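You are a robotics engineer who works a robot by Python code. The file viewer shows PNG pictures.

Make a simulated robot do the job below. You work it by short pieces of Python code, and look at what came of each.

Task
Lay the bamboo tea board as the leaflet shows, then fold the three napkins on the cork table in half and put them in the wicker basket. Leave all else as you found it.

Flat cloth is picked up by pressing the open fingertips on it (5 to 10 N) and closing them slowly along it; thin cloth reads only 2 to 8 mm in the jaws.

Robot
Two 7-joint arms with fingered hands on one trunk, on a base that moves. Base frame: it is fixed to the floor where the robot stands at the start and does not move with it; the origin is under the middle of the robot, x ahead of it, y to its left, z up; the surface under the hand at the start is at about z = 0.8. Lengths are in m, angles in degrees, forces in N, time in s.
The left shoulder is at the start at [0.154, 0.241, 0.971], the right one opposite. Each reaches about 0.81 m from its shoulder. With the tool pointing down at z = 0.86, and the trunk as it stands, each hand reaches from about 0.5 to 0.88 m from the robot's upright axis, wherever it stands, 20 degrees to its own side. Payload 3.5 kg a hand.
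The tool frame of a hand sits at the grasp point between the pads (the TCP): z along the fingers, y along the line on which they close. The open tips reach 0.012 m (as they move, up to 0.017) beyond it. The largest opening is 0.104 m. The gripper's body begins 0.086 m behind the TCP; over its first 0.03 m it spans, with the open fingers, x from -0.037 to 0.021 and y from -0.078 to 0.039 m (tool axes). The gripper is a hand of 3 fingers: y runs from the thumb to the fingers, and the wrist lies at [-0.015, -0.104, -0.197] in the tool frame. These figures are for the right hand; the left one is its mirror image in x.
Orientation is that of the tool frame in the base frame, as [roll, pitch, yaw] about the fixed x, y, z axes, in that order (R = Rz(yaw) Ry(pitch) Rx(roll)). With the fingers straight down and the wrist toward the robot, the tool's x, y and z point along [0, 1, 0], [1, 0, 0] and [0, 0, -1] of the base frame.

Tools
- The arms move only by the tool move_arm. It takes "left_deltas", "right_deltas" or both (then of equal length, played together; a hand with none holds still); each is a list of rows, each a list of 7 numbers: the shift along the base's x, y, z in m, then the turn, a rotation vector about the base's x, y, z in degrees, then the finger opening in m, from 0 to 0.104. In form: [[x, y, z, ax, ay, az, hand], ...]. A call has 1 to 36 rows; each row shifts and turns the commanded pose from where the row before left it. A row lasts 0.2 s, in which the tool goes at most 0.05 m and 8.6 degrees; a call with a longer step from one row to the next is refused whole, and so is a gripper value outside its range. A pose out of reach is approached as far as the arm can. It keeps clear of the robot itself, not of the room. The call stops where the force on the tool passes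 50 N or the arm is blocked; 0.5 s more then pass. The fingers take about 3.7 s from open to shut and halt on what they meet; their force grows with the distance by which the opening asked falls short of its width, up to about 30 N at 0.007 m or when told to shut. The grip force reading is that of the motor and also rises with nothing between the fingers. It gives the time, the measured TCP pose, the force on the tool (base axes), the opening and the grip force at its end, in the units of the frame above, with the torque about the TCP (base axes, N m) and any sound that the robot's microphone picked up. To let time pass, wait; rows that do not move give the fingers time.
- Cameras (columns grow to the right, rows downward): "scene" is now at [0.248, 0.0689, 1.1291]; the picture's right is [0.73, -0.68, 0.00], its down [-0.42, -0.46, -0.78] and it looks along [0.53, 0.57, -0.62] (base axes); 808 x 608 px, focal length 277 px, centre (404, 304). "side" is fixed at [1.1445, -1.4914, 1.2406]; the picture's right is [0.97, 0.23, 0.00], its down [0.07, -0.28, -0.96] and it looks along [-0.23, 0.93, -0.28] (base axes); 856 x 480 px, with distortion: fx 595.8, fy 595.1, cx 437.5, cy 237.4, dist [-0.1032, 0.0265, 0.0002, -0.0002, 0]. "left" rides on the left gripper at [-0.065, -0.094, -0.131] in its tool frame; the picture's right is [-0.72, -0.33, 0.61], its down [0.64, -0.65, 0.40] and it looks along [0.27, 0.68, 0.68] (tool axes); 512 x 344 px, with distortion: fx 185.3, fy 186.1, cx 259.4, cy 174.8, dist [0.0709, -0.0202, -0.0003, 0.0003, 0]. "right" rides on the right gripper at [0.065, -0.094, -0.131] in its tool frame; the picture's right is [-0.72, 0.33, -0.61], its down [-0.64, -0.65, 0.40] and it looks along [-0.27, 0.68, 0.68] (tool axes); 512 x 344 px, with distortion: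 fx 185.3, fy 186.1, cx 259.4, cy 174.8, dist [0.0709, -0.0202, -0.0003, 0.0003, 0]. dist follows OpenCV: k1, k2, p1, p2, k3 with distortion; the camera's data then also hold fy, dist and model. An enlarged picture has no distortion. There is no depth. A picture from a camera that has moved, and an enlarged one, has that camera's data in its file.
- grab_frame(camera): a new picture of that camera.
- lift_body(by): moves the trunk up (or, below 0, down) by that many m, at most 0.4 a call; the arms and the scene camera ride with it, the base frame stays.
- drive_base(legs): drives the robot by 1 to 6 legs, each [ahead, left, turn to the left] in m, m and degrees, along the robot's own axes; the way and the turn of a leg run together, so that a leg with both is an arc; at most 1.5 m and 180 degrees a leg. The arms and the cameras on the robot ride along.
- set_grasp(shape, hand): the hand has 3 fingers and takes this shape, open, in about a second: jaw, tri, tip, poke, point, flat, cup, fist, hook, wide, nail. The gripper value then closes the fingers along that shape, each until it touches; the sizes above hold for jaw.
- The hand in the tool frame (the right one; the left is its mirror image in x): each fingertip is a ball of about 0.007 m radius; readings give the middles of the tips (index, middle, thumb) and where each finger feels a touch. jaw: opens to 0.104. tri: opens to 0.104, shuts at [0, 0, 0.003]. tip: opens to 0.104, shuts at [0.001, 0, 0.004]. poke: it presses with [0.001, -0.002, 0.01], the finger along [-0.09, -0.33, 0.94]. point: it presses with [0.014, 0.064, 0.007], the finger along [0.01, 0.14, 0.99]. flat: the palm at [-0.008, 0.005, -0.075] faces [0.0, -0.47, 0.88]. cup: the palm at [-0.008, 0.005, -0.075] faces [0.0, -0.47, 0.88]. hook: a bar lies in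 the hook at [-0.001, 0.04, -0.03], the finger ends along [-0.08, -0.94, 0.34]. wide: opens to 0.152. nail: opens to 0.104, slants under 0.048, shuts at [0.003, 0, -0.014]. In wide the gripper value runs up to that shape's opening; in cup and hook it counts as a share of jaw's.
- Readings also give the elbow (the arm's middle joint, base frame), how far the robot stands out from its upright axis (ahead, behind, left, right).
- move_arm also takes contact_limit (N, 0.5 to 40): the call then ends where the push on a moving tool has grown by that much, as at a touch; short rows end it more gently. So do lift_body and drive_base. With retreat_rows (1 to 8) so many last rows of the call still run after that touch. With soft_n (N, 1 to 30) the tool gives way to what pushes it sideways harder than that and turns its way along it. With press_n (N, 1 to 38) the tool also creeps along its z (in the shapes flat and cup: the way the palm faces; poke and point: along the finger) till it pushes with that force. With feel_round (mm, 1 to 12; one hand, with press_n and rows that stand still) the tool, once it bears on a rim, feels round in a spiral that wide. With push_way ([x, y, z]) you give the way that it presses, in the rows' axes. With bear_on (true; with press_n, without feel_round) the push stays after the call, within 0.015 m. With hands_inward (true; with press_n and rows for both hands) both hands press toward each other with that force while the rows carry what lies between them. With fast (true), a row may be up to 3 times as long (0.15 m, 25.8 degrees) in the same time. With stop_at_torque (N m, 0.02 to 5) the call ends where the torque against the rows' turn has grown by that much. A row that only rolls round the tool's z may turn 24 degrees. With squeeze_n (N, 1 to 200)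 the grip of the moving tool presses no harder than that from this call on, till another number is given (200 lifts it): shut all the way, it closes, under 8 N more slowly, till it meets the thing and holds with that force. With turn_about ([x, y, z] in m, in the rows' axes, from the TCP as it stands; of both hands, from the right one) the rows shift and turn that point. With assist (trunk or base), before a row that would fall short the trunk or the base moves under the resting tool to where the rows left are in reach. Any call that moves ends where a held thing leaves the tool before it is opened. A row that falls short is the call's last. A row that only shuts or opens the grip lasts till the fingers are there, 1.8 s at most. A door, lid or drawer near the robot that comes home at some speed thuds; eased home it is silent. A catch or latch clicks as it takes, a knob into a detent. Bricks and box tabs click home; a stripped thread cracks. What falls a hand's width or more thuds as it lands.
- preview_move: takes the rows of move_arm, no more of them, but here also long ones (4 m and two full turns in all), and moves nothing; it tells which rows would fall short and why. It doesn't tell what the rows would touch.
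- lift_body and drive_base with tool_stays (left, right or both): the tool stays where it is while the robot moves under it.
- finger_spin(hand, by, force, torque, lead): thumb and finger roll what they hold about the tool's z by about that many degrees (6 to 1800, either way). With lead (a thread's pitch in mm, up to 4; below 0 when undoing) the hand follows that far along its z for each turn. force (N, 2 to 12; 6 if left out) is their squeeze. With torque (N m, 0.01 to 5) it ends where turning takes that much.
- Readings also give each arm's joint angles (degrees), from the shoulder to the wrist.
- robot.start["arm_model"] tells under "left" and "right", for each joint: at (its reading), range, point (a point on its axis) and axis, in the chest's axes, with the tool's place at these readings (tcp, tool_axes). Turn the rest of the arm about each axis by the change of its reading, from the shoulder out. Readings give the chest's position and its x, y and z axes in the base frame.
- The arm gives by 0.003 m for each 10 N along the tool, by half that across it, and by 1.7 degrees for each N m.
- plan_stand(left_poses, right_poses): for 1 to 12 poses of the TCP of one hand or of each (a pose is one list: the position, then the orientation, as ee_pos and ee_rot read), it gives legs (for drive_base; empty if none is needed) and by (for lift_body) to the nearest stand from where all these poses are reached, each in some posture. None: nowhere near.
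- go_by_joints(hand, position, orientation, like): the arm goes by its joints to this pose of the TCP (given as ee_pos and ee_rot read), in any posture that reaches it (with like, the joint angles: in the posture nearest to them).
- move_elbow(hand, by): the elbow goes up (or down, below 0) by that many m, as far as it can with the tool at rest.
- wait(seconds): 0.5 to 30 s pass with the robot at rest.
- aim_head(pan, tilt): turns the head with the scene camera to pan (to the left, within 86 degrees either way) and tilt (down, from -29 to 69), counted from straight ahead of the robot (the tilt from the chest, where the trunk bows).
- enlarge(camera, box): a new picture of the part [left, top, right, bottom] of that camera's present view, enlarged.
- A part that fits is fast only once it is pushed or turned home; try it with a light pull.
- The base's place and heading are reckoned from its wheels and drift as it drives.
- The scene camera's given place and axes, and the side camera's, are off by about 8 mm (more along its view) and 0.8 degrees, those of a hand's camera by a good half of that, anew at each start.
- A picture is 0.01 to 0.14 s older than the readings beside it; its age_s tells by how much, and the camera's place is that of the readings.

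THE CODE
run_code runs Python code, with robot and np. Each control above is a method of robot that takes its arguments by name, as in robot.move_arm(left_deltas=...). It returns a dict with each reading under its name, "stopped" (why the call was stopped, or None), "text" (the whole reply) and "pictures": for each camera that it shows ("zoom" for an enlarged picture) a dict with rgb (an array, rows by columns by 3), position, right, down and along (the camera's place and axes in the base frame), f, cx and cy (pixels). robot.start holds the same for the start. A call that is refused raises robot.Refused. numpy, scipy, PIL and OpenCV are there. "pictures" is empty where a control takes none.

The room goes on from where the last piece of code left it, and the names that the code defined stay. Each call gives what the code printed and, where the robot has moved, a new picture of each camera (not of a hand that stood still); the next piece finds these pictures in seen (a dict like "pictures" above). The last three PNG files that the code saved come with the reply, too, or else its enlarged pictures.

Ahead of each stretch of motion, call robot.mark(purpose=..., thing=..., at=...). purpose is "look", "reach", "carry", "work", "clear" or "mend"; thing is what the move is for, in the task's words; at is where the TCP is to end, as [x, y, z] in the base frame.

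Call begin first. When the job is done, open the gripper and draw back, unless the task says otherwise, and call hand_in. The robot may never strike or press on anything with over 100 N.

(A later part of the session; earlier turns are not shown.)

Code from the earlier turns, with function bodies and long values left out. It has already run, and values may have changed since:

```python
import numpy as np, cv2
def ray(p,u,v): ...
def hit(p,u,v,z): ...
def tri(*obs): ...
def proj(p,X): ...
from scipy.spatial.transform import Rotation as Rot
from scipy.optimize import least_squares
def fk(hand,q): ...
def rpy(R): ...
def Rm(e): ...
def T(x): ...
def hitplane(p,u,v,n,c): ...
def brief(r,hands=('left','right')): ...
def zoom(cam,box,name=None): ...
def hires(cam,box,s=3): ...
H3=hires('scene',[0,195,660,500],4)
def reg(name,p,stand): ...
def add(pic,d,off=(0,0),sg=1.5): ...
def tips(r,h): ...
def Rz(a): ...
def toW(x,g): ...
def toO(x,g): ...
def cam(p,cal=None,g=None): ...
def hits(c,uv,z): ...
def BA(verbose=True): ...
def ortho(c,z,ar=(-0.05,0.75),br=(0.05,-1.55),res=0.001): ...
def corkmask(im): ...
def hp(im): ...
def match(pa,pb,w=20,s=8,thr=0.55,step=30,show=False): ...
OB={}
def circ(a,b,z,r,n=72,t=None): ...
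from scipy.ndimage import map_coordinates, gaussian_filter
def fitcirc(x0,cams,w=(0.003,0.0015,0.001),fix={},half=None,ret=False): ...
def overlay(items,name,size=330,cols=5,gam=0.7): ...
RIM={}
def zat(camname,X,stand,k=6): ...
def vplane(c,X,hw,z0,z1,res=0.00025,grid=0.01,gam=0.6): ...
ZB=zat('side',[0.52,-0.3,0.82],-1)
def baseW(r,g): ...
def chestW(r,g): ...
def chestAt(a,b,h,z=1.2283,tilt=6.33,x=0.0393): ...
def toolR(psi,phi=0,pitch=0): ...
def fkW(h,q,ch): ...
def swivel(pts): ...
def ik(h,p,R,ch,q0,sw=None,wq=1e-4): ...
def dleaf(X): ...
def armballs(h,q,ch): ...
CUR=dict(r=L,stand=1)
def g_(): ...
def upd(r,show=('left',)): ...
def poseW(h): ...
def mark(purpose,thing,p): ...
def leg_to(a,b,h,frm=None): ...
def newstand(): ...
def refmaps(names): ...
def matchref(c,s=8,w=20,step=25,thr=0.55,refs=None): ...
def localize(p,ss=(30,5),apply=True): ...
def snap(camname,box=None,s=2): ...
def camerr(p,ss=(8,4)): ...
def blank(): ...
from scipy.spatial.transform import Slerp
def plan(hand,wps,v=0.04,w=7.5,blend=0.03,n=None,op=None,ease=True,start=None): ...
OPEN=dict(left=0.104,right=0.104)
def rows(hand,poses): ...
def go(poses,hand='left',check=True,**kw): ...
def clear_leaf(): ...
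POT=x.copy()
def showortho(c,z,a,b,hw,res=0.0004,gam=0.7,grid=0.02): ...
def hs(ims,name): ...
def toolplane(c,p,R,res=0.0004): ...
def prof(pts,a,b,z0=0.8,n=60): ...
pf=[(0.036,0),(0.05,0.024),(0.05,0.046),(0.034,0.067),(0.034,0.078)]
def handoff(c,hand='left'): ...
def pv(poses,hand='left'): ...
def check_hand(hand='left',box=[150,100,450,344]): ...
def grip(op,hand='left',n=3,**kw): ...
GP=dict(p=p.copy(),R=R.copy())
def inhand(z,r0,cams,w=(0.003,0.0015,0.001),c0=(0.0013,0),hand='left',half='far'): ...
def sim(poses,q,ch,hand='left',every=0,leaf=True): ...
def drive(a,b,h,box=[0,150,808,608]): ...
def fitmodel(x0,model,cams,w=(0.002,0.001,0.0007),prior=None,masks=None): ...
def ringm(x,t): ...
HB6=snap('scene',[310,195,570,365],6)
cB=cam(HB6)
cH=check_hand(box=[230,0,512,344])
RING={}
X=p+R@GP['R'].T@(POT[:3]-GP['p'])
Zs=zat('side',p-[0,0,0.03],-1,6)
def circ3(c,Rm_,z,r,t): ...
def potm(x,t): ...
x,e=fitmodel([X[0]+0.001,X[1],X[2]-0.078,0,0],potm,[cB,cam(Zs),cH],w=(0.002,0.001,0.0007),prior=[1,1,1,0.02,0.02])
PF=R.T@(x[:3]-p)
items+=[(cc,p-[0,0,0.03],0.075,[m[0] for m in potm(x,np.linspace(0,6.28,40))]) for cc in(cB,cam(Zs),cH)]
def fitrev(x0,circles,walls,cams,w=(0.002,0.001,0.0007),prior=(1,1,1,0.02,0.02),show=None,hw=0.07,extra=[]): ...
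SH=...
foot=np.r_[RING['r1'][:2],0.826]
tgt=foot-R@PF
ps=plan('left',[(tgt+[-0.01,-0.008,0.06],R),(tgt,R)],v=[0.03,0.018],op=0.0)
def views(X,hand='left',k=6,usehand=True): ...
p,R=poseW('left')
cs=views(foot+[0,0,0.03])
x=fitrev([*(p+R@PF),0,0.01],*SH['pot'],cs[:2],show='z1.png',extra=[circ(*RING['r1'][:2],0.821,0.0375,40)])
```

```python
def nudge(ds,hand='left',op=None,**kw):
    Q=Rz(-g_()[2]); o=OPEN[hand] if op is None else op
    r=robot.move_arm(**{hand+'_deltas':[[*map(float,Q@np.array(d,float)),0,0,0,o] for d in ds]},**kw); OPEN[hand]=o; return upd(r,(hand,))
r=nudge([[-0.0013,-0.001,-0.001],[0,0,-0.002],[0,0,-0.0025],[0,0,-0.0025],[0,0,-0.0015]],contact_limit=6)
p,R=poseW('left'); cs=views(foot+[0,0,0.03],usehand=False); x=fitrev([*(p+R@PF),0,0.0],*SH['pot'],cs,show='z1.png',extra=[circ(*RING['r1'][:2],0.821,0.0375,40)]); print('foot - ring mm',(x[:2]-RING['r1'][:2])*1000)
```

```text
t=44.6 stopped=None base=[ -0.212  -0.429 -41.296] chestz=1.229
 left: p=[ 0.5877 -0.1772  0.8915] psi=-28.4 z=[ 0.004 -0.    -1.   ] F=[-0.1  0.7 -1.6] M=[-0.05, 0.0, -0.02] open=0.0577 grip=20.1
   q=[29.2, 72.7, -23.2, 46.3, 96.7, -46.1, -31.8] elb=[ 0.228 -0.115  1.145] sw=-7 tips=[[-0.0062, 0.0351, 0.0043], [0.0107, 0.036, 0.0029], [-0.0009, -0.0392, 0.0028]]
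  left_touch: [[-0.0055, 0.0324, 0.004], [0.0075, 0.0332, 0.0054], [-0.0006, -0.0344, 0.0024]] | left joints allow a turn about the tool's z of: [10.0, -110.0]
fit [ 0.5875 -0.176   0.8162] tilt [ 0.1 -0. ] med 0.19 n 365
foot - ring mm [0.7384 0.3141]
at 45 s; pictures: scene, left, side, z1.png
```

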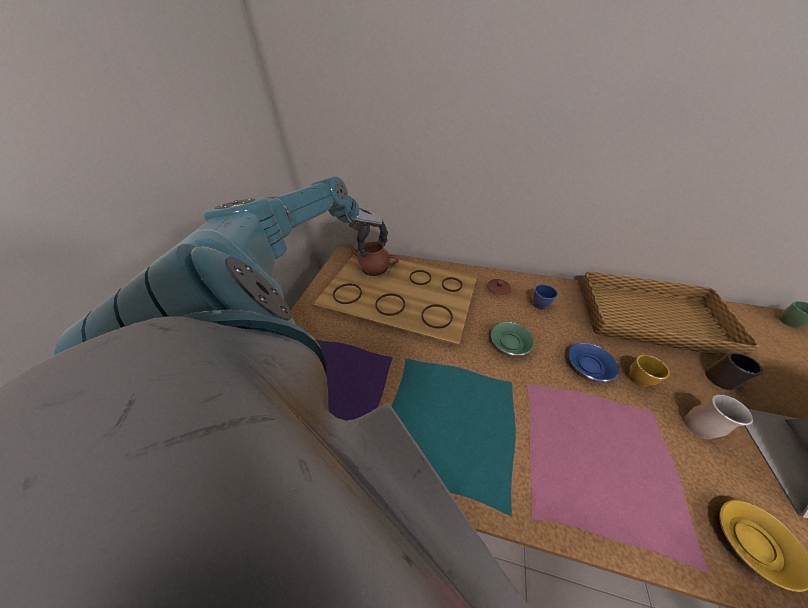

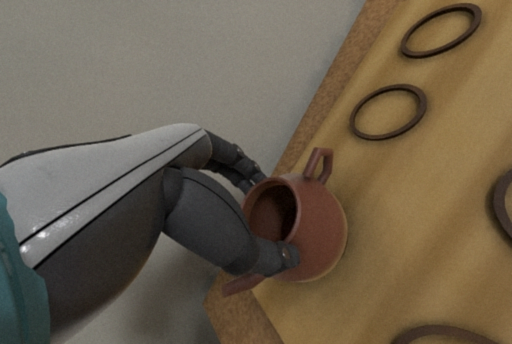

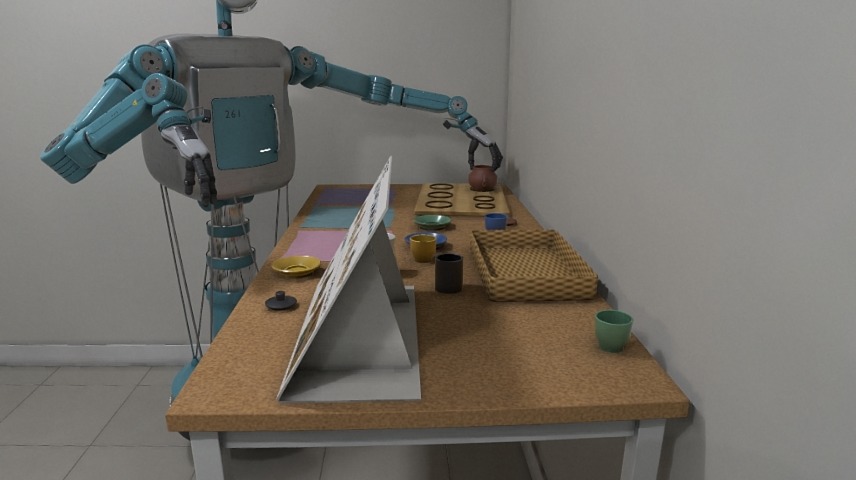

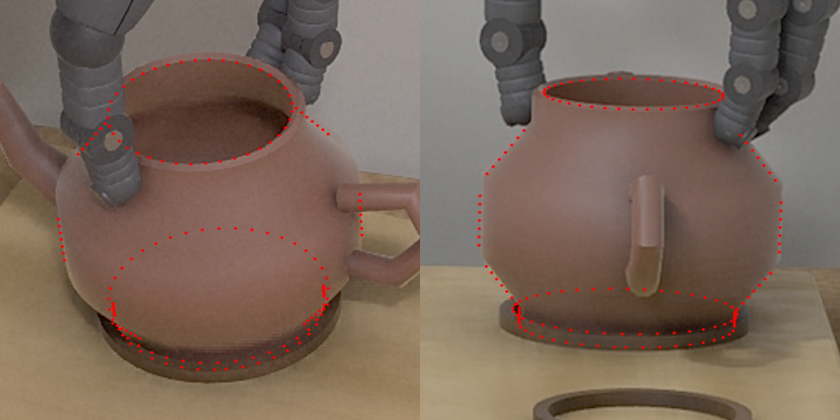

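```python
p,R=poseW('left'); mark('clear','teapot',[0.36,-0.52,0.99])
r=grip(0.086,n=2)
r=go(plan('left',[(p+[-0.003,0,0.05],R),([0.5,-0.30,0.99],toolR(-30)),([0.30,-0.53,0.99],toolR(-38),0.082)],v=[0.025,0.04,0.04]))
mark('reach','vase',[0.2684,-0.9626,0.872])
H=drive(-0.212,-0.745,-42); upd(CUR['r'])
cs=views(np.r_[RING['r1'][:2],0.85],usehand=False); POTX=fitrev([*RING['r1'][:2],0.816,0,0.0],*SH['pot'],cs,show='z1.png')
```

```text
t=46.0 stopped=None base=[ -0.212  -0.429 -41.296] chestz=1.229
 left: p=[ 0.5877 -0.1772  0.8915] psi=-28.4 z=[ 0.005  0.001 -1.   ] F=[-0.3  0.8  0.2] M=[-0.09, -0.03, -0.03] open=0.0879 grip=0.2
   q=[29.4, 72.7, -23.2, 46.2, 96.6, -46.2, -31.9] elb=[ 0.228 -0.117  1.144] sw=-7 tips=[[-0.006, 0.0496, 0.0035], [0.0108, 0.0502, 0.0048], [0.0, -0.0521, 0.0038]]
  left joints allow a turn about the tool's z of: [10.0, -110.0]
t=49.7 stopped=None base=[ -0.212  -0.429 -41.296] chestz=1.2301
 left: p=[ 0.2992 -0.5298  0.9895] psi=-37.8 z=[-0.008  0.002 -1.   ] F=[0.2 0.6 0.3] M=[-0.08, 0.02, -0.04] open=0.0834 grip=0.0
   q=[-42.8, 126.9, 31.5, 131.5, 48.5, -51.9, 95.7] elb=[ 0.267 -0.221  1.336] sw=32 tips=[[-0.006, 0.0477, 0.0038], [0.0111, 0.0476, 0.004], [0.0007, -0.0494, 0.0029]]
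  left joints allow a turn about the tool's z of: [40.0, -90.0]
[0.21, -0.2361, -0.7] None
localize n 162 inl 152 med 0.16 span [0.625 1.1  ] base [ -0.2148  -0.7459 -41.984 ] change [ 0.0016 -0.0017  0.2123]
t=52.1 stopped=None base=[ -0.215  -0.746 -41.984] chestz=1.2301
 left: p=[ 0.2972 -0.8543  0.9894] psi=-38.7 z=[-0.009  0.    -1.   ] F=[-0.4 -0.2  0.1] M=[0.03, -0.02, 0.03] open=0.0834 grip=0.0
   q=[-42.8, 126.8, 31.4, 131.5, 48.4, -51.7, 95.5] elb=[ 0.269 -0.544  1.336] sw=32 tips=[[-0.006, 0.0477, 0.0038], [0.0111, 0.0476, 0.004], [0.0007, -0.0494, 0.0029]]
fit [ 0.5873 -0.1779  0.8166] tilt [-1.2  0.3] med 0.24 n 442
at 52 s; pictures: scene, right, left, side, z0.png, z1.png
```

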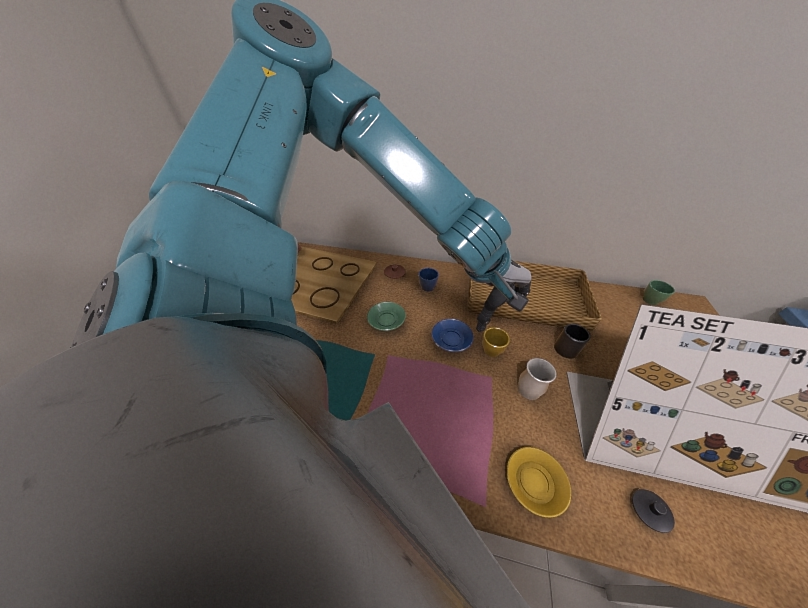

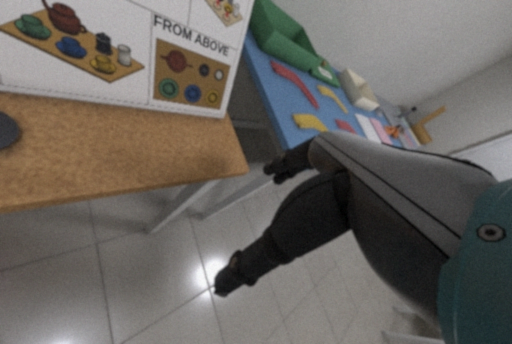

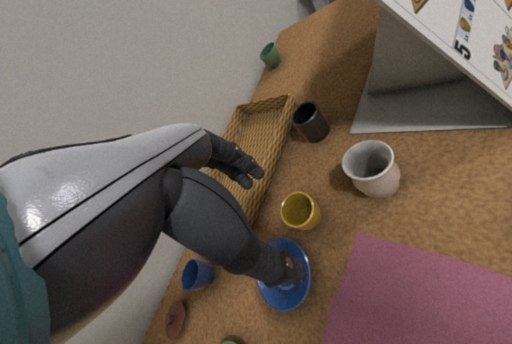

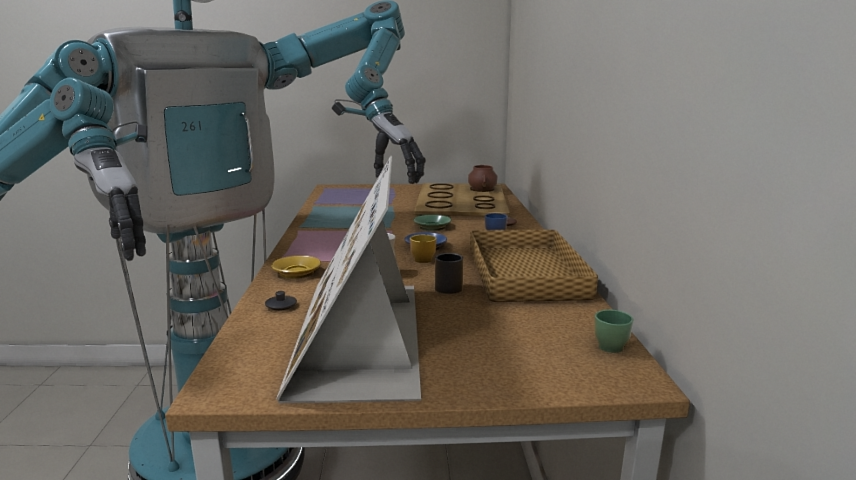

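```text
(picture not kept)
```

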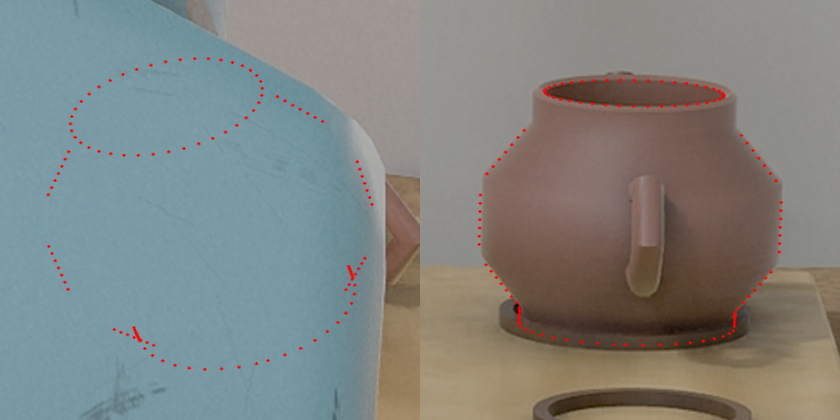

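```python
def simc(ps,q=None,**k): return sim(ps,CUR['r']['left_joint angles'] if q is None else q,chestW(CUR['r'],g_()),**k)
SH['vase']=([(0.025,0,'near'),(0.0282,0.08,'far')],[(0.025,0,0.029,0.03),(0.029,0.03,0.025,0.06)])
SH['caddy']=([(0.028,0,'near'),(0.0235,0.065,'all')],[(0.028,0,0.028,0.065)])
cH=check_hand(box=[230,60,512,300]); off=handoff(cH)
cs=[cam(zat('scene',[0.3,-1.0,0.85],CUR['stand'])),cH,cam(H3)]
VASE=fitrev([0.2684,-0.9626,0.8,0,0],*SH['vase'],cs,prior=(1,1,0.0005,0.001,0.001),show='z1.png',hw=0.06)
for psi in(-30,-45):
    R=toolR(psi); tgt=np.r_[VASE[:2],0.872]
    ps=plan('left',[(tgt+[0.005,0.02,0.07],R),(tgt+[0,0,0.03],R),(tgt,R)],v=[0.04,0.025,0.018]); q=simc(ps); print(pv(ps))
    t2=np.r_[RING['r3'][:2],0.898]
    ps2=plan('left',[(tgt+[0,0,0.05],R),(tgt+[0.04,0.08,0.11],None),(t2+[-0.02,-0.03,0.07],toolR(10)),(t2,None)],start=ps[-1]); simc(ps2,q,every=5)
```

```text
camerr n 162 med 0.14 span [0.5  0.48] dpos mm [-0.2 -0.3  0.6] drot [ 0.09  0.03 -0.05]
true-told mm [-0.3 -0.1  0.5]
fit [ 0.2686 -0.9627  0.7998] tilt [-0.2 -0.3] med 0.14 n 544
sim end q [-66. 147.  38. 115.  38. -50. 121.] sw 39 err 0.0327 leaf 0.072 max b -0.497 min elbow z 1.287
left hand would fall short: row 5, 6, 7, 8 (row 5: joint 1, 2 at its end (1 is at the shoulder); short by 0.01 m and 0.0 degrees; another posture of the arm reaches the last pose; with assist the robot looks for a place from which the rows are in reach)
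    [ 0.27 -0.96  0.88] [-66. 147.  40. 115.  40. -51. 120.] 38 [ 0.28 -0.67  1.29]
    [ 0.33 -0.85  0.98] [-48. 126.  35. 127.  49. -59. 102.] 30 [ 0.27 -0.55  1.32]
    [ 0.43 -0.67  0.97] [-32.  83.  31. 121.  48. -69.  67.] 0 [ 0.2  -0.39  1.2 ]
    [ 0.52 -0.5   0.97] [-33.  72.  44.  92.  52. -65.  43.] -12 [ 0.17 -0.37  1.16]
sim end q [-23.  78.  18.  68.  61. -44.  38.] sw 3 err 0.0287 leaf 0.073 max b -0.313 min elbow z 1.155
sim end q [-66. 147.  36. 114.  32. -42. 113.] sw 41 err 0.023 leaf 0.063 max b -0.496 min elbow z 1.286
left hand would fall short: row 6, 7, 8 (row 6: joint 1, 2 at its end (1 is at the shoulder); short by 0.009 m and 0.0 degrees; another posture of the arm reaches the last pose; with assist the robot looks for a place from which the rows are in reach)
    [ 0.27 -0.96  0.88] [-66. 147.  37. 114.  34. -43. 112.] 40 [ 0.28 -0.67  1.29]
    [ 0.33 -0.85  0.98] [-43. 124.  29. 126.  48. -46.  88.] 32 [ 0.27 -0.53  1.33]
    [ 0.43 -0.67  0.97] [-26.  78.  29. 120.  50. -67.  54.] -6 [ 0.19 -0.38  1.17]
    [ 0.52 -0.5   0.97] [-28.  70.  42.  92.  51. -67.  40.] -16 [ 0.16 -0.37  1.14]
sim end q [-16.  73.  20.  68.  56. -49.  34.] sw -6 err 0.0186 leaf 0.06 max b -0.316 min elbow z 1.141
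at 52 s; pictures: scene, side, z1.png
```

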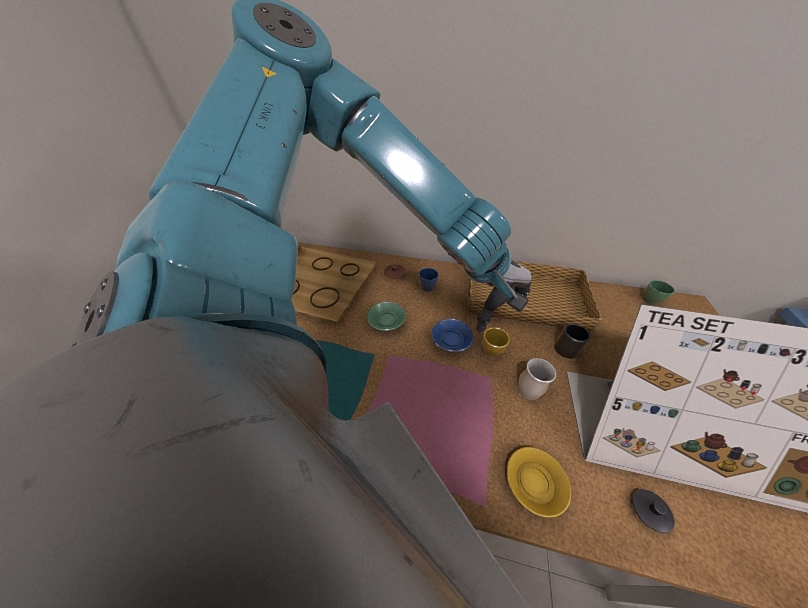

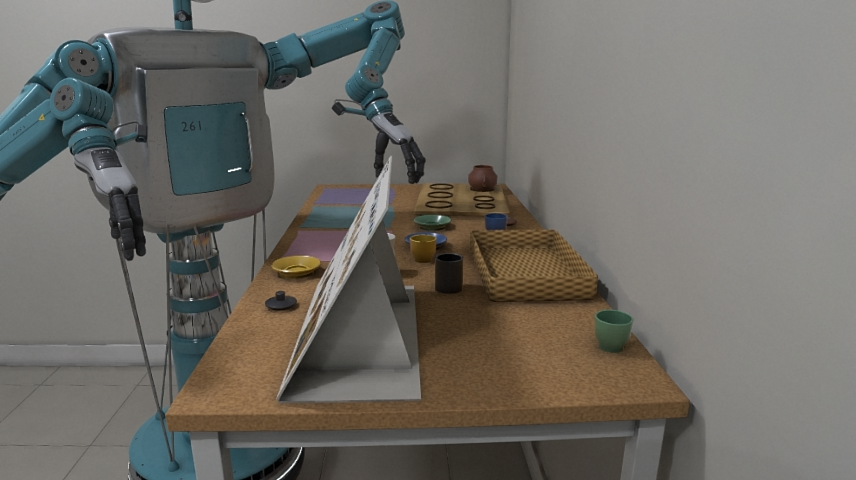

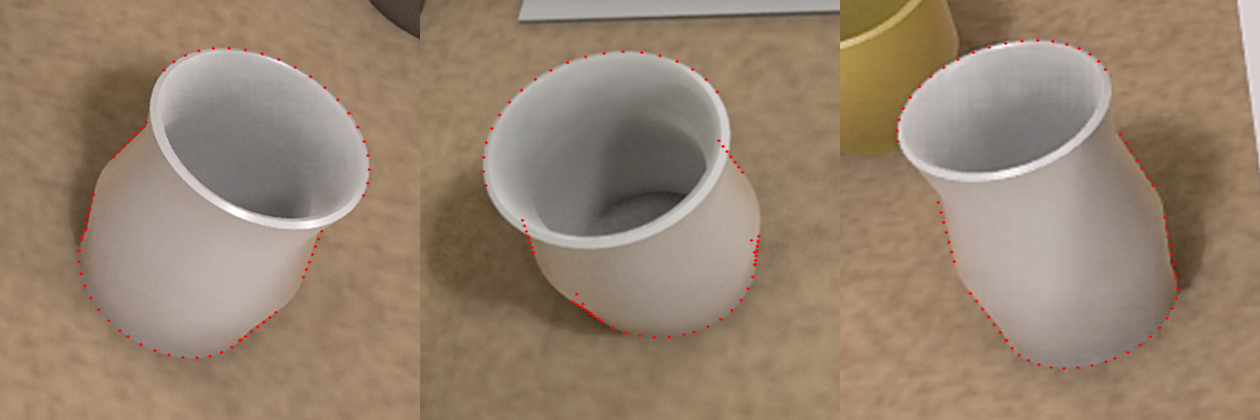

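```python
def jpath(q0,q1,hand='left',ch=None):
    ch=ch or chestW(CUR['r'],g_()); q0=np.array(q0,float); P=[];room=9;ax=-9;zm=9
    for t in np.linspace(0,1,21):
        q=q0+(q1-q0)*t; p,R,pts=fkW(hand,q,ch); X,rr=armballs(hand,q,ch); tp=p+np.array([[0,0.055,0.004],[0,-0.055,0.004]])@R.T
        X=np.vstack([X,tp]); rr=np.r_[rr,0.015,0.012]; room=min(room,(dleaf(X)-rr).min()); ax=max(ax,(X[:,0]+rr).max()); zm=min(zm,(X[:,2]-rr).min()); P.append(p)
    P=np.array(P); d=P[-1]-P[0]; s=np.clip((P-P[0])@d/max(d@d,1e-9),0,1); dev=np.linalg.norm(P-P[0]-s[:,None]*d,axis=1).max()
    print('   dev',round(dev,3),'tcp zmin',round(P[:,2].min(),3),'lowest',round(zm,3),'leaf',round(room,3),'amax',round(ax,2),'mid',np.round(P[[5,10,15]],2).tolist())
ch=chestW(CUR['r'],g_()); q0=CUR['r']['left_joint angles']
for P_ in([0.275,-0.93,0.99],[0.30,-0.86,1.0]):
  for sw in(-20,-35,-50):
    q,e,pts=ik('left',np.array(P_),toolR(-40),ch,[30,50,-10,120,50,-90,30],sw); print(P_,sw,np.round(q),round(e,4),np.round(pts[3],2)); jpath(q0,q)
blank()
```

```text
[0.275, -0.93, 0.99] -20 [ 64.  47. -61. 124.  40. -91.  66.] 0.0 [ 0.28 -0.59  1.12]
   dev 0.18 tcp zmin 0.954 lowest 0.931 leaf 0.086 amax 0.47 mid [[0.4, -0.74, 1.02], [0.39, -0.71, 0.98], [0.34, -0.81, 0.95]]
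[0.275, -0.93, 0.99] -35 [ 51.  39. -44. 124.  33. -99.  55.] 0.0 [ 0.25 -0.6   1.07]
   dev 0.186 tcp zmin 0.95 lowest 0.929 leaf 0.086 amax 0.48 mid [[0.4, -0.74, 1.02], [0.4, -0.71, 0.98], [0.35, -0.8, 0.95]]
[0.275, -0.93, 0.99] -50 [  41.   29.  -30.  124.   24. -106.   43.] 0.0 [ 0.21 -0.63  1.02]
   dev 0.195 tcp zmin 0.945 lowest 0.925 leaf 0.086 amax 0.48 mid [[0.4, -0.74, 1.02], [0.41, -0.7, 0.98], [0.36, -0.79, 0.94]]
[0.3, -0.86, 1.0] -20 [ 52.  60. -45. 131.  44. -88.  58.] 0.0 [ 0.26 -0.51  1.12]
   dev 0.168 tcp zmin 0.984 lowest 0.964 leaf 0.157 amax 0.46 mid [[0.38, -0.75, 1.02], [0.39, -0.72, 1.01], [0.35, -0.77, 0.98]]
[0.3, -0.86, 1.0] -35 [ 39.  49. -27. 131.  39. -97.  48.] 0.0 [ 0.24 -0.53  1.07]
   dev 0.172 tcp zmin 0.981 lowest 0.962 leaf 0.157 amax 0.46 mid [[0.38, -0.76, 1.02], [0.39, -0.71, 1.01], [0.36, -0.76, 0.98]]
[0.3, -0.86, 1.0] -50 [  32.   37.  -16.  131.   31. -105.   36.] 0.0 [ 0.21 -0.57  1.02]
   dev 0.182 tcp zmin 0.978 lowest 0.959 leaf 0.157 amax 0.47 mid [[0.39, -0.75, 1.03], [0.4, -0.7, 1.01], [0.36, -0.75, 0.98]]
at 52 s; pictures: z0.png
```

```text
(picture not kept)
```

```python
def gojoints(p,R,q,hand='left'):
    r=robot.go_by_joints(hand=hand,position=[float(v) for v in toO(p,g_())],orientation=[float(v) for v in rpy(Rz(-g_()[2])@R)],like=[float(v) for v in q]); return upd(r,(hand,))
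P_=np.array([0.292,-0.88,1.0]); q,e,pts=ik('left',P_,toolR(-40),ch,[30,50,-10,120,50,-90,30],-45); jpath(q0,q)
r=gojoints(P_,toolR(-40),q)
R=toolR(-40); tgt=np.r_[VASE[:2],0.872]-R@[0.0013,0,0]-off*[1,1,0]
ps=plan('left',[(tgt+[0.003,0.012,0.06],R,0.08),(tgt+[0,0,0.03],R),(tgt,R)],v=[0.035,0.025,0.018]); q=simc(ps)
r=go(ps); cH=check_hand(box=[200,100,420,320]); tp=toW(tips(CUR['r'],'left'),g_())
overlay([(cH,tgt,0.07,[tp,circ(*VASE[:2],0.88,0.028)]),(cam(zat('scene',tgt,CUR['stand'])),tgt,0.07,[tp,circ(*VASE[:2],0.88,0.028)])],'z1.png',size=400,gam=0.6)
```

```text
dev 0.181 tcp zmin 0.972 lowest 0.953 leaf 0.137 amax 0.47 mid [[0.39, -0.75, 1.02], [0.4, -0.71, 1.0], [0.36, -0.76, 0.97]]
t=55.3 stopped=None base=[ -0.215  -0.746 -41.984] chestz=1.2302
 left: p=[ 0.2917 -0.8808  1.0004] psi=-39.9 z=[ 0.    -0.002 -1.   ] F=[-0.5  0.4 -0.4] M=[-0.07, -0.1, 0.0] open=0.0834 grip=0.0
   q=[37.5, 38.7, -23.9, 129.3, 31.8, -103.9, 42.7] elb=[ 0.224 -0.575  1.034] sw=-45 tips=[[-0.006, 0.0477, 0.0038], [0.0111, 0.0476, 0.004], [0.0007, -0.0494, 0.0029]]
sim end q [ 33.  27. -40. 110.  12. -86.  46.] sw -49 err 0.0 leaf 0.058 max b -0.521 min elbow z 0.991
t=57.5 stopped=None base=[ -0.215  -0.746 -41.984] chestz=1.2302
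 left: p=[ 0.268  -0.9634  0.8712] psi=-40.3 z=[-0.002 -0.003 -1.   ] F=[-0.2  0.8  0.2] M=[-0.11, -0.03, -0.03] open=0.0818 grip=0.1
   q=[32.7, 26.6, -39.5, 110.3, 12.2, -85.5, 45.5] elb=[ 0.179 -0.617  0.989] sw=-49 tips=[[-0.0055, 0.0476, 0.0045], [0.011, 0.0474, 0.0037], [-0.0002, -0.0477, 0.0021]]
  left joints allow a turn about the tool's z of: [210.0, -70.0]
camerr n 31 med 0.06 span [0.22 0.21] dpos mm [0.1 0.5 0.5] drot [0.11 0.09 0.06]
true-told mm [-0.   0.9  0.3]
at 57 s; pictures: scene, left, side, z1.png
```

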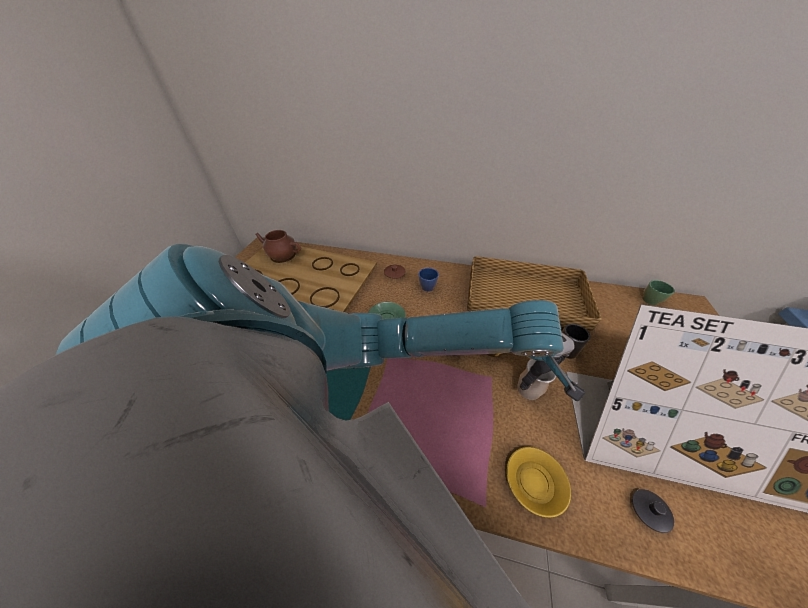

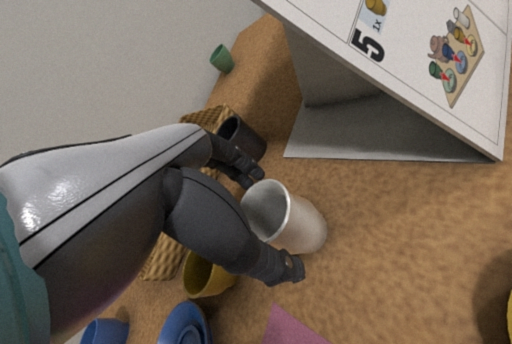

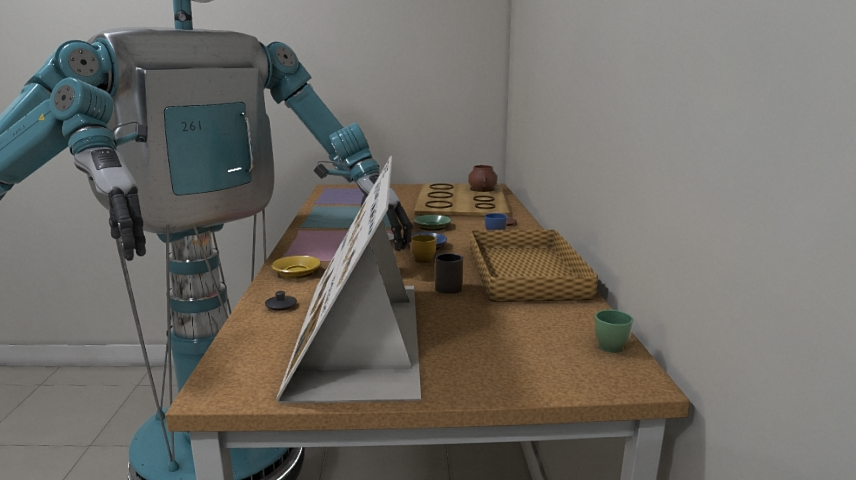

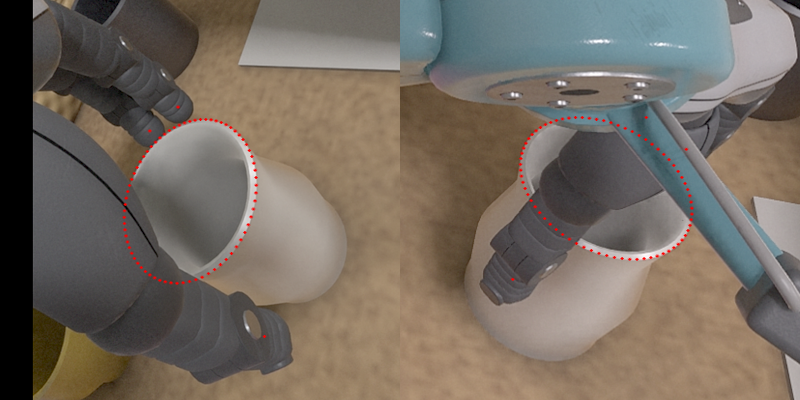

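```python
def grab(width,n_,tol=0.012,rows_=2):
    r=grip(0.0,squeeze_n=n_,n=1)
    if r['left_finger_force']<0.6*n_: r=grip(0.0,n=1)
    assert width-tol<r['left_opening']<width+0.006, 'grip'
    return r
def hover(name,foot,psi,PF,vias,lift=0.03,v=None,R=None):
    p,R0=poseW('left'); R=toolR(psi) if R is None else R; tgt=np.array(foot)-R@PF
    wps=[(p+[0,0,lift],R0)]+[(np.array(w,float),None) for w in vias]+[(tgt+[0,0,0.035],R),(tgt,R)]
    ps=plan('left',wps,v=[0.02]+[0.04]*len(vias)+[0.04,0.016],op=0.0,w=6.5); simc(ps); mark('carry',name,tgt-[0,0,0.01]); return go(ps)
def measure(kind,PF,goal,rg,usehand=False,w=(0.003,0.0015,0.001,0.0007),hw=0.06,prior=(1,1,1,0.03,0.03)):
    p,R=poseW('left'); f=p+R@PF; cs=views(f+[0,0,0.02],usehand=True)
    use=cs if usehand else cs[:2]
    x=fitrev([*f,0,0],*SH[kind],use,w=w,prior=prior,show='z1.png',hw=hw,extra=[circ(*goal,rg,30)]); print('guess',np.round(f,4),'foot - goal mm',np.round((x[:3]-goal)*1000,1)); return x,cs
r=grab(0.054,12); p,R=poseW('left'); PF=R.T@(np.r_[VASE[:2],0.8]-p-[0,0.0005,0]); print(PF)
r=hover('vase',np.r_[RING['r3'][:2],0.827],8,PF,[[0.29,-0.90,0.965],[0.50,-0.52,0.965]],lift=0.05)
x,cs=measure('vase',PF,np.r_[RING['r3'][:2],0.821],0.0265,usehand=True)
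```

```text
t=59.7 stopped=None base=[ -0.215  -0.746 -41.984] chestz=1.2302
 left: p=[ 0.2679 -0.9633  0.8709] psi=-40.3 z=[-0.004 -0.002 -1.   ] F=[-0.4  0.5 -0.2] M=[-0.07, -0.07, 0.01] open=0.0426 grip=12.3
   q=[32.6, 26.6, -39.6, 110.3, 12.2, -85.5, 45.5] elb=[ 0.179 -0.617  0.989] sw=-49 tips=[[-0.0063, 0.0257, 0.0043], [0.011, 0.0247, 0.0048], [0.0004, -0.0329, 0.003]]
  left_touch: [[-0.0061, 0.0221, 0.003], [0.0092, 0.0198, 0.0032], [0.0002, -0.0283, 0.0025]] | left joints allow a turn about the tool's z of: [210.0, -70.0]
[0.0007 0.0006 0.0709]
sim end q [  1.  57.  32.  68.  40. -62.  16.] sw -38 err 0.0 leaf 0.057 max b -0.345 min elbow z 0.99
t=65.6 stopped=None base=[ -0.215  -0.746 -41.984] chestz=1.2305
 left: p=[ 0.5618 -0.4308  0.8985] psi=8.0 z=[-0.002  0.003 -1.   ] F=[-0.6  0.5 -1.4] M=[-0.04, -0.11, -0.03] open=0.0414 grip=11.7
   q=[-3.1, 61.4, 27.9, 67.9, 45.1, -58.7, 20.6] elb=[ 0.178 -0.409  1.094] sw=-29 tips=[[-0.0063, 0.0257, 0.0043], [0.011, 0.0247, 0.0048], [0.0003, -0.0327, 0.0037]]
  left_touch: [[-0.0058, 0.0226, 0.0028], [0.0089, 0.0193, 0.0029], [-0.0002, -0.0281, 0.0014]] | left joints allow a turn about the tool's z of: [50.0, -80.0]
fit [ 0.5603 -0.4284  0.8292] tilt [ 2.4 -1.7] med 0.18 n 435
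guess [ 0.5621 -0.4298  0.8276] foot - goal mm [-1.5  1.5  8.2]
at 66 s; pictures: scene, left, side, z1.png
```

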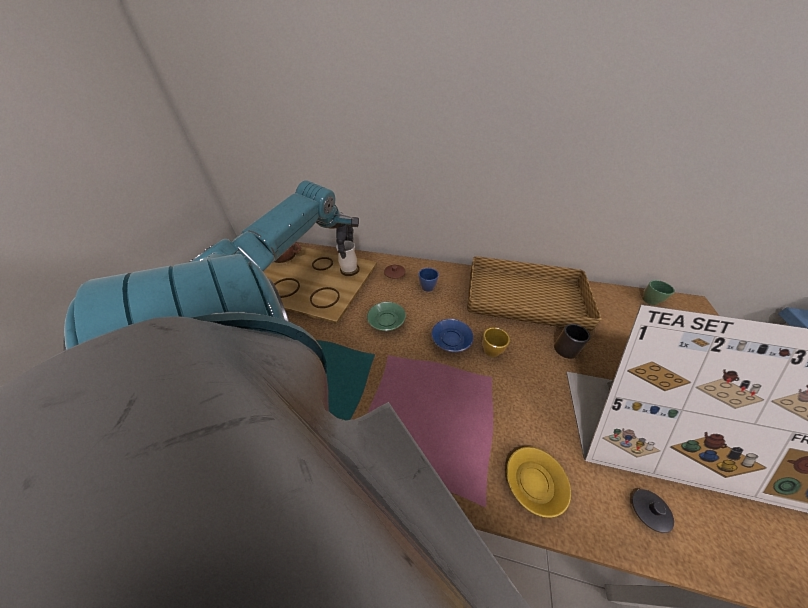

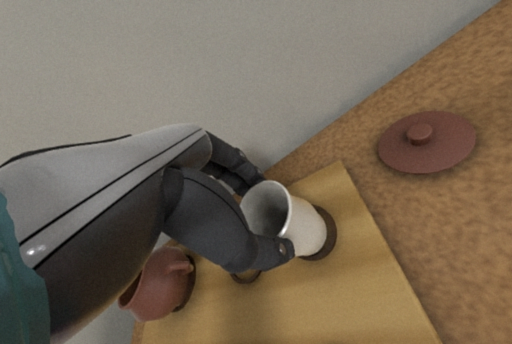

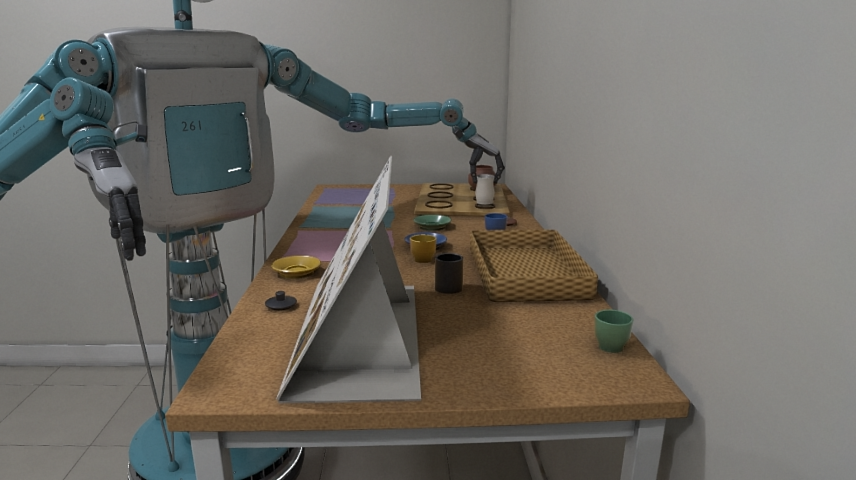

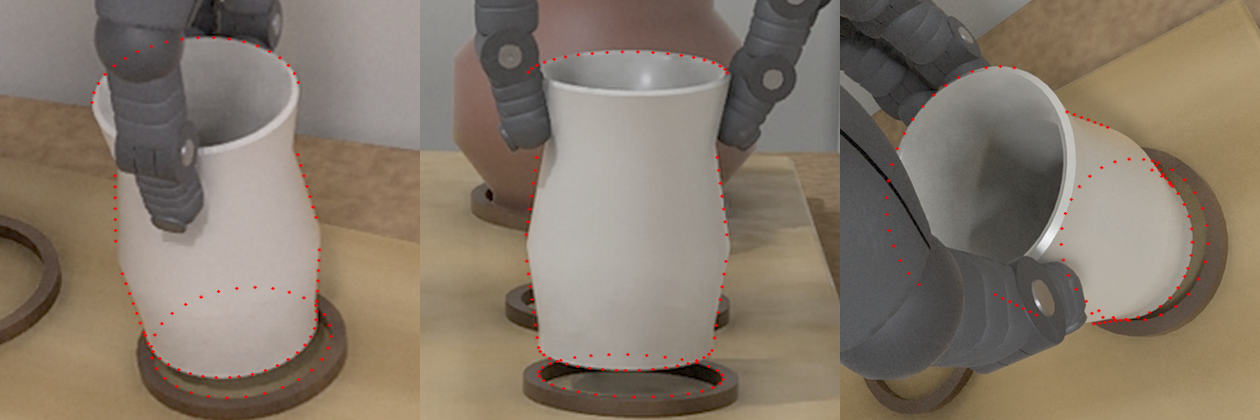

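```python
def seat(x,goal,top,untilt=1.0,over=0.0008,limit=5,step=0.003):
    """x: measured foot and tilt; goal: foot's place; top: height of the rim that the foot has to pass"""
    global PF
    p,R=poseW('left'); Rc=Rot.from_rotvec([-x[3]*untilt,-x[4]*untilt,0]).as_matrix(); R2=Rc@R; d=Rc@(p-x[:3]); PF=R.T@(x[:3]-p)
    z1=max(top+0.002,x[2]-0.003); ps=[(np.r_[goal[:2],(z1+x[2])/2]+d,R2,0.0),(np.r_[goal[:2],z1]+d,R2,0.0)]
    n=int(np.ceil((z1-goal[2]+over)/step))
    ps+=[(np.r_[goal[:2],z]+d,R2,0.0) for z in np.linspace(z1,goal[2]-over,n+1)[1:]]
    return go(ps,contact_limit=limit,check=False)
goal=np.r_[RING['r3'][:2],0.816]; r=seat(x,goal,0.821)
x,cs=measure('vase',PF,np.r_[RING['r3'][:2],0.821],0.0265,usehand=True)
```

```text
t=67.3 stopped=None base=[ -0.215  -0.746 -41.984] chestz=1.2305
 left: p=[ 0.5651 -0.429   0.886 ] psi=8.1 z=[-0.034 -0.035 -0.999] F=[-0.2 -0.   0.7] M=[-0.01, 0.05, -0.01] open=0.0414 grip=11.9
   q=[1.8, 61.7, 24.4, 61.4, 48.7, -57.7, 16.5] elb=[ 0.187 -0.418  1.094] sw=-30 tips=[[-0.0063, 0.0257, 0.0043], [0.011, 0.0247, 0.0048], [0.0003, -0.0327, 0.0037]]
  left_touch: [[-0.0065, 0.022, 0.0028], [0.0085, 0.0202, 0.0025], [0.0002, -0.0281, 0.0022]] | left joints allow a turn about the tool's z of: [40.0, -70.0]
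fit [ 0.5621 -0.4287  0.8167] tilt [ 0.8 -0.7] med 0.21 n 361
guess [ 0.5614 -0.4293  0.8167] foot - goal mm [ 0.3  1.3 -4.3]
at 67 s; pictures: scene, left, side, z1.png
```

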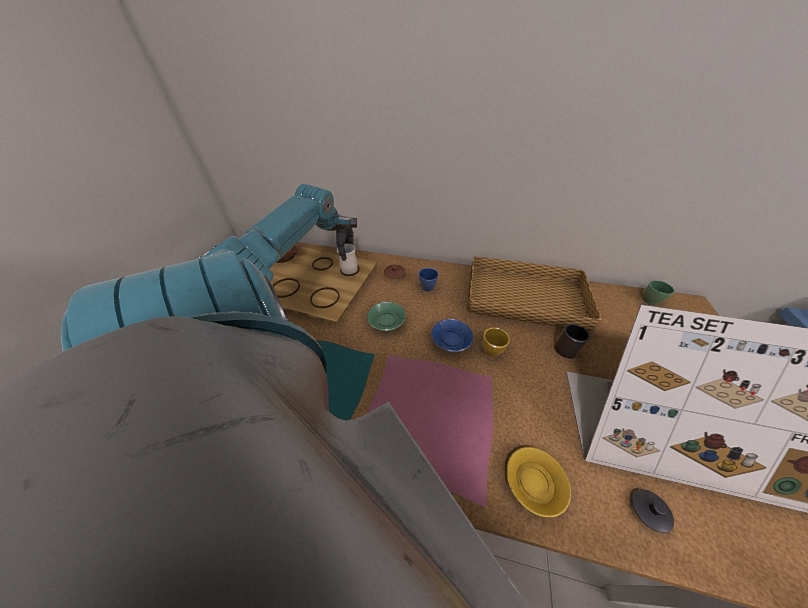

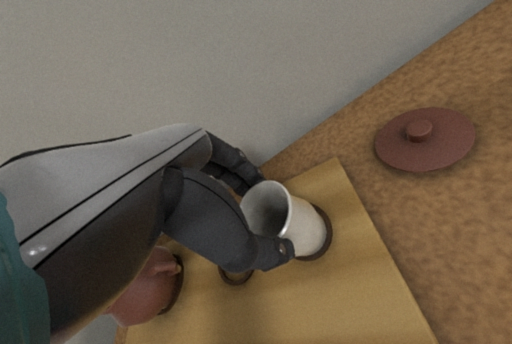

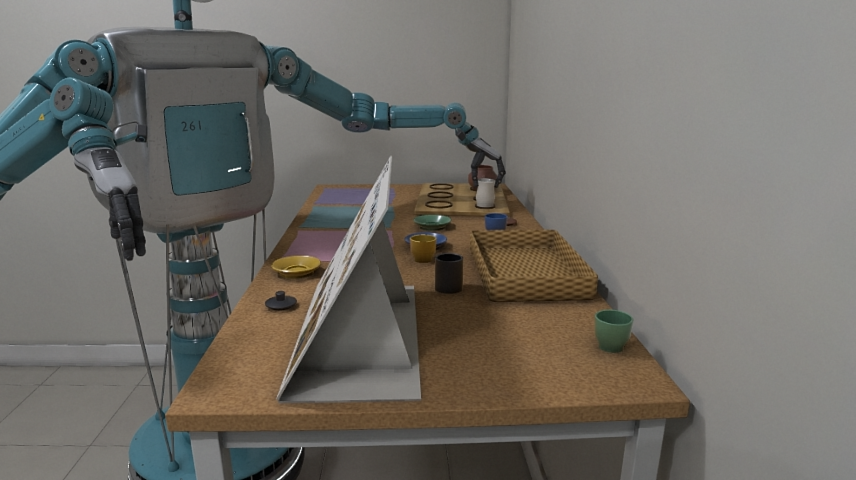

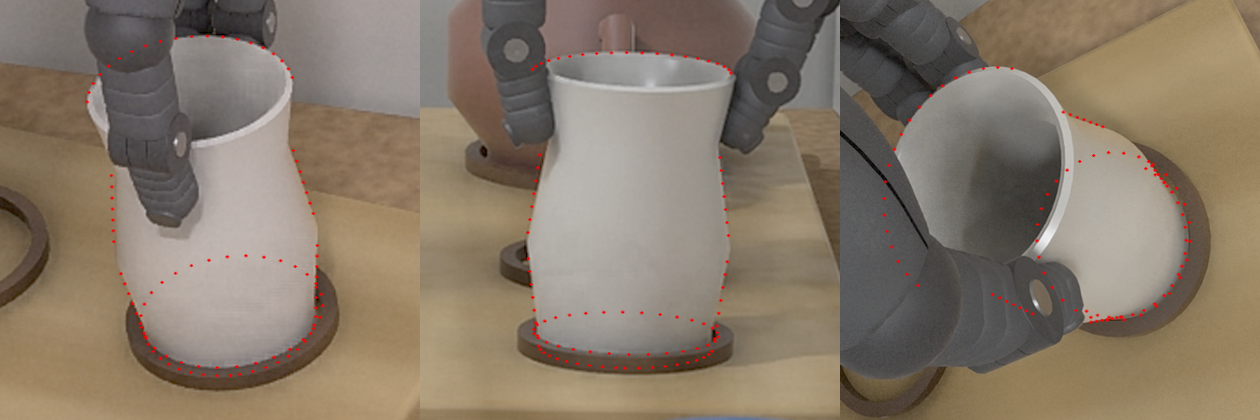

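```python
def release(name,op,n=1):
    p,R=poseW('left'); mark('clear',name,p+[0,0,0.05]); return grip(op,n=n)
def reach(name,xy,z,psi,op,vias,up=0.04,dx=0.0013,dy=0.0,off=np.zeros(3),run=True,R=None,down=0.04):
    p,R0=poseW('left'); R=toolR(psi) if R is None else R; tgt=np.r_[xy[:2],z]-R@[dx,dy,0]-off
    wps=[(p+[0,0,up],R0)]+[(np.array(w,float),None if i<len(vias)-1 else R,op) for i,w in enumerate(vias)]+[(tgt+[0,0,down],R,op),(tgt,R,op)]
    if len(vias)>1:
        sl=Slerp([0,1],Rot.from_matrix([R0,R])); d=np.cumsum([np.linalg.norm(wps[i+1][0]-wps[i][0]) for i in range(len(vias))]); 
        for i in range(len(vias)): wps[i+1]=(wps[i+1][0],sl(d[i]/d[-1]).as_matrix(),op)
    ps=plan('left',wps,v=[0.022]+[0.042]*len(vias)+[0.035,0.016],w=7); simc(ps); print(len(ps),'rows')
    if run: mark('reach',name,tgt); return go(ps)
CAD=RIM['caddy']
r=release('vase',0.076)
r=reach('caddy',CAD,0.856,-72,0.08,[[0.54,-0.48,0.96],[0.42,-0.98,0.95]],up=0.05,off=np.array([0,0.0005,0]))
clear_leaf(); cH=check_hand(box=[200,100,420,320]); tp=toW(tips(CUR['r'],'left'),g_()); p,R=poseW('left')
overlay([(cH,p,0.07,[tp,circ(*CAD[:2],0.865,0.028)]),(cam(zat('side',p,-1)),p,0.07,[tp,circ(*CAD[:2],0.865,0.028)])],'z1.png',size=400,gam=0.6)
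```

```text
t=68.6 stopped=None base=[ -0.215  -0.746 -41.984] chestz=1.2305
 left: p=[ 0.565 -0.429  0.885] psi=8.0 z=[-0.035 -0.037 -0.999] F=[-0.4  0.   0.4] M=[0.01, -0.01, 0.0] open=0.0767 grip=0.2
   q=[1.9, 61.6, 24.3, 61.3, 48.6, -57.6, 16.5] elb=[ 0.187 -0.418  1.094] sw=-30 tips=[[-0.0062, 0.0437, 0.0035], [0.0108, 0.0447, 0.004], [0.0004, -0.0464, 0.0028]]
  left joints allow a turn about the tool's z of: [40.0, -70.0]
sim end q [ 58.  14. -33.  49.  45. -57. -19.] sw -54 err 0.0 leaf 0.045 max b -0.345 min elbow z 1.059
24 rows
t=73.8 stopped=None base=[ -0.215  -0.746 -41.984] chestz=1.2291
 left: p=[ 0.4002 -1.0622  0.8559] psi=-71.7 z=[-0.002 -0.006 -1.   ] F=[-0.4  0.   0.2] M=[0.01, -0.05, 0.04] open=0.0801 grip=0.2
   q=[58.8, 14.7, -35.9, 49.6, 46.7, -56.2, -17.0] elb=[ 0.219 -0.73   1.065] sw=-51 tips=[[-0.0062, 0.0453, 0.0036], [0.0114, 0.0468, 0.0042], [0.0002, -0.0482, 0.0025]]
  left joints allow a turn about the tool's z of: [20.0, -80.0]
leaflet room 0.053
camerr n 47 med 0.09 span [0.26 0.43] dpos mm [0.2 1.1 0.1] drot [0.11 0.03 0.06]
true-told mm [ 0.2  1.4 -0. ]
at 74 s; pictures: scene, left, side, z1.png
```

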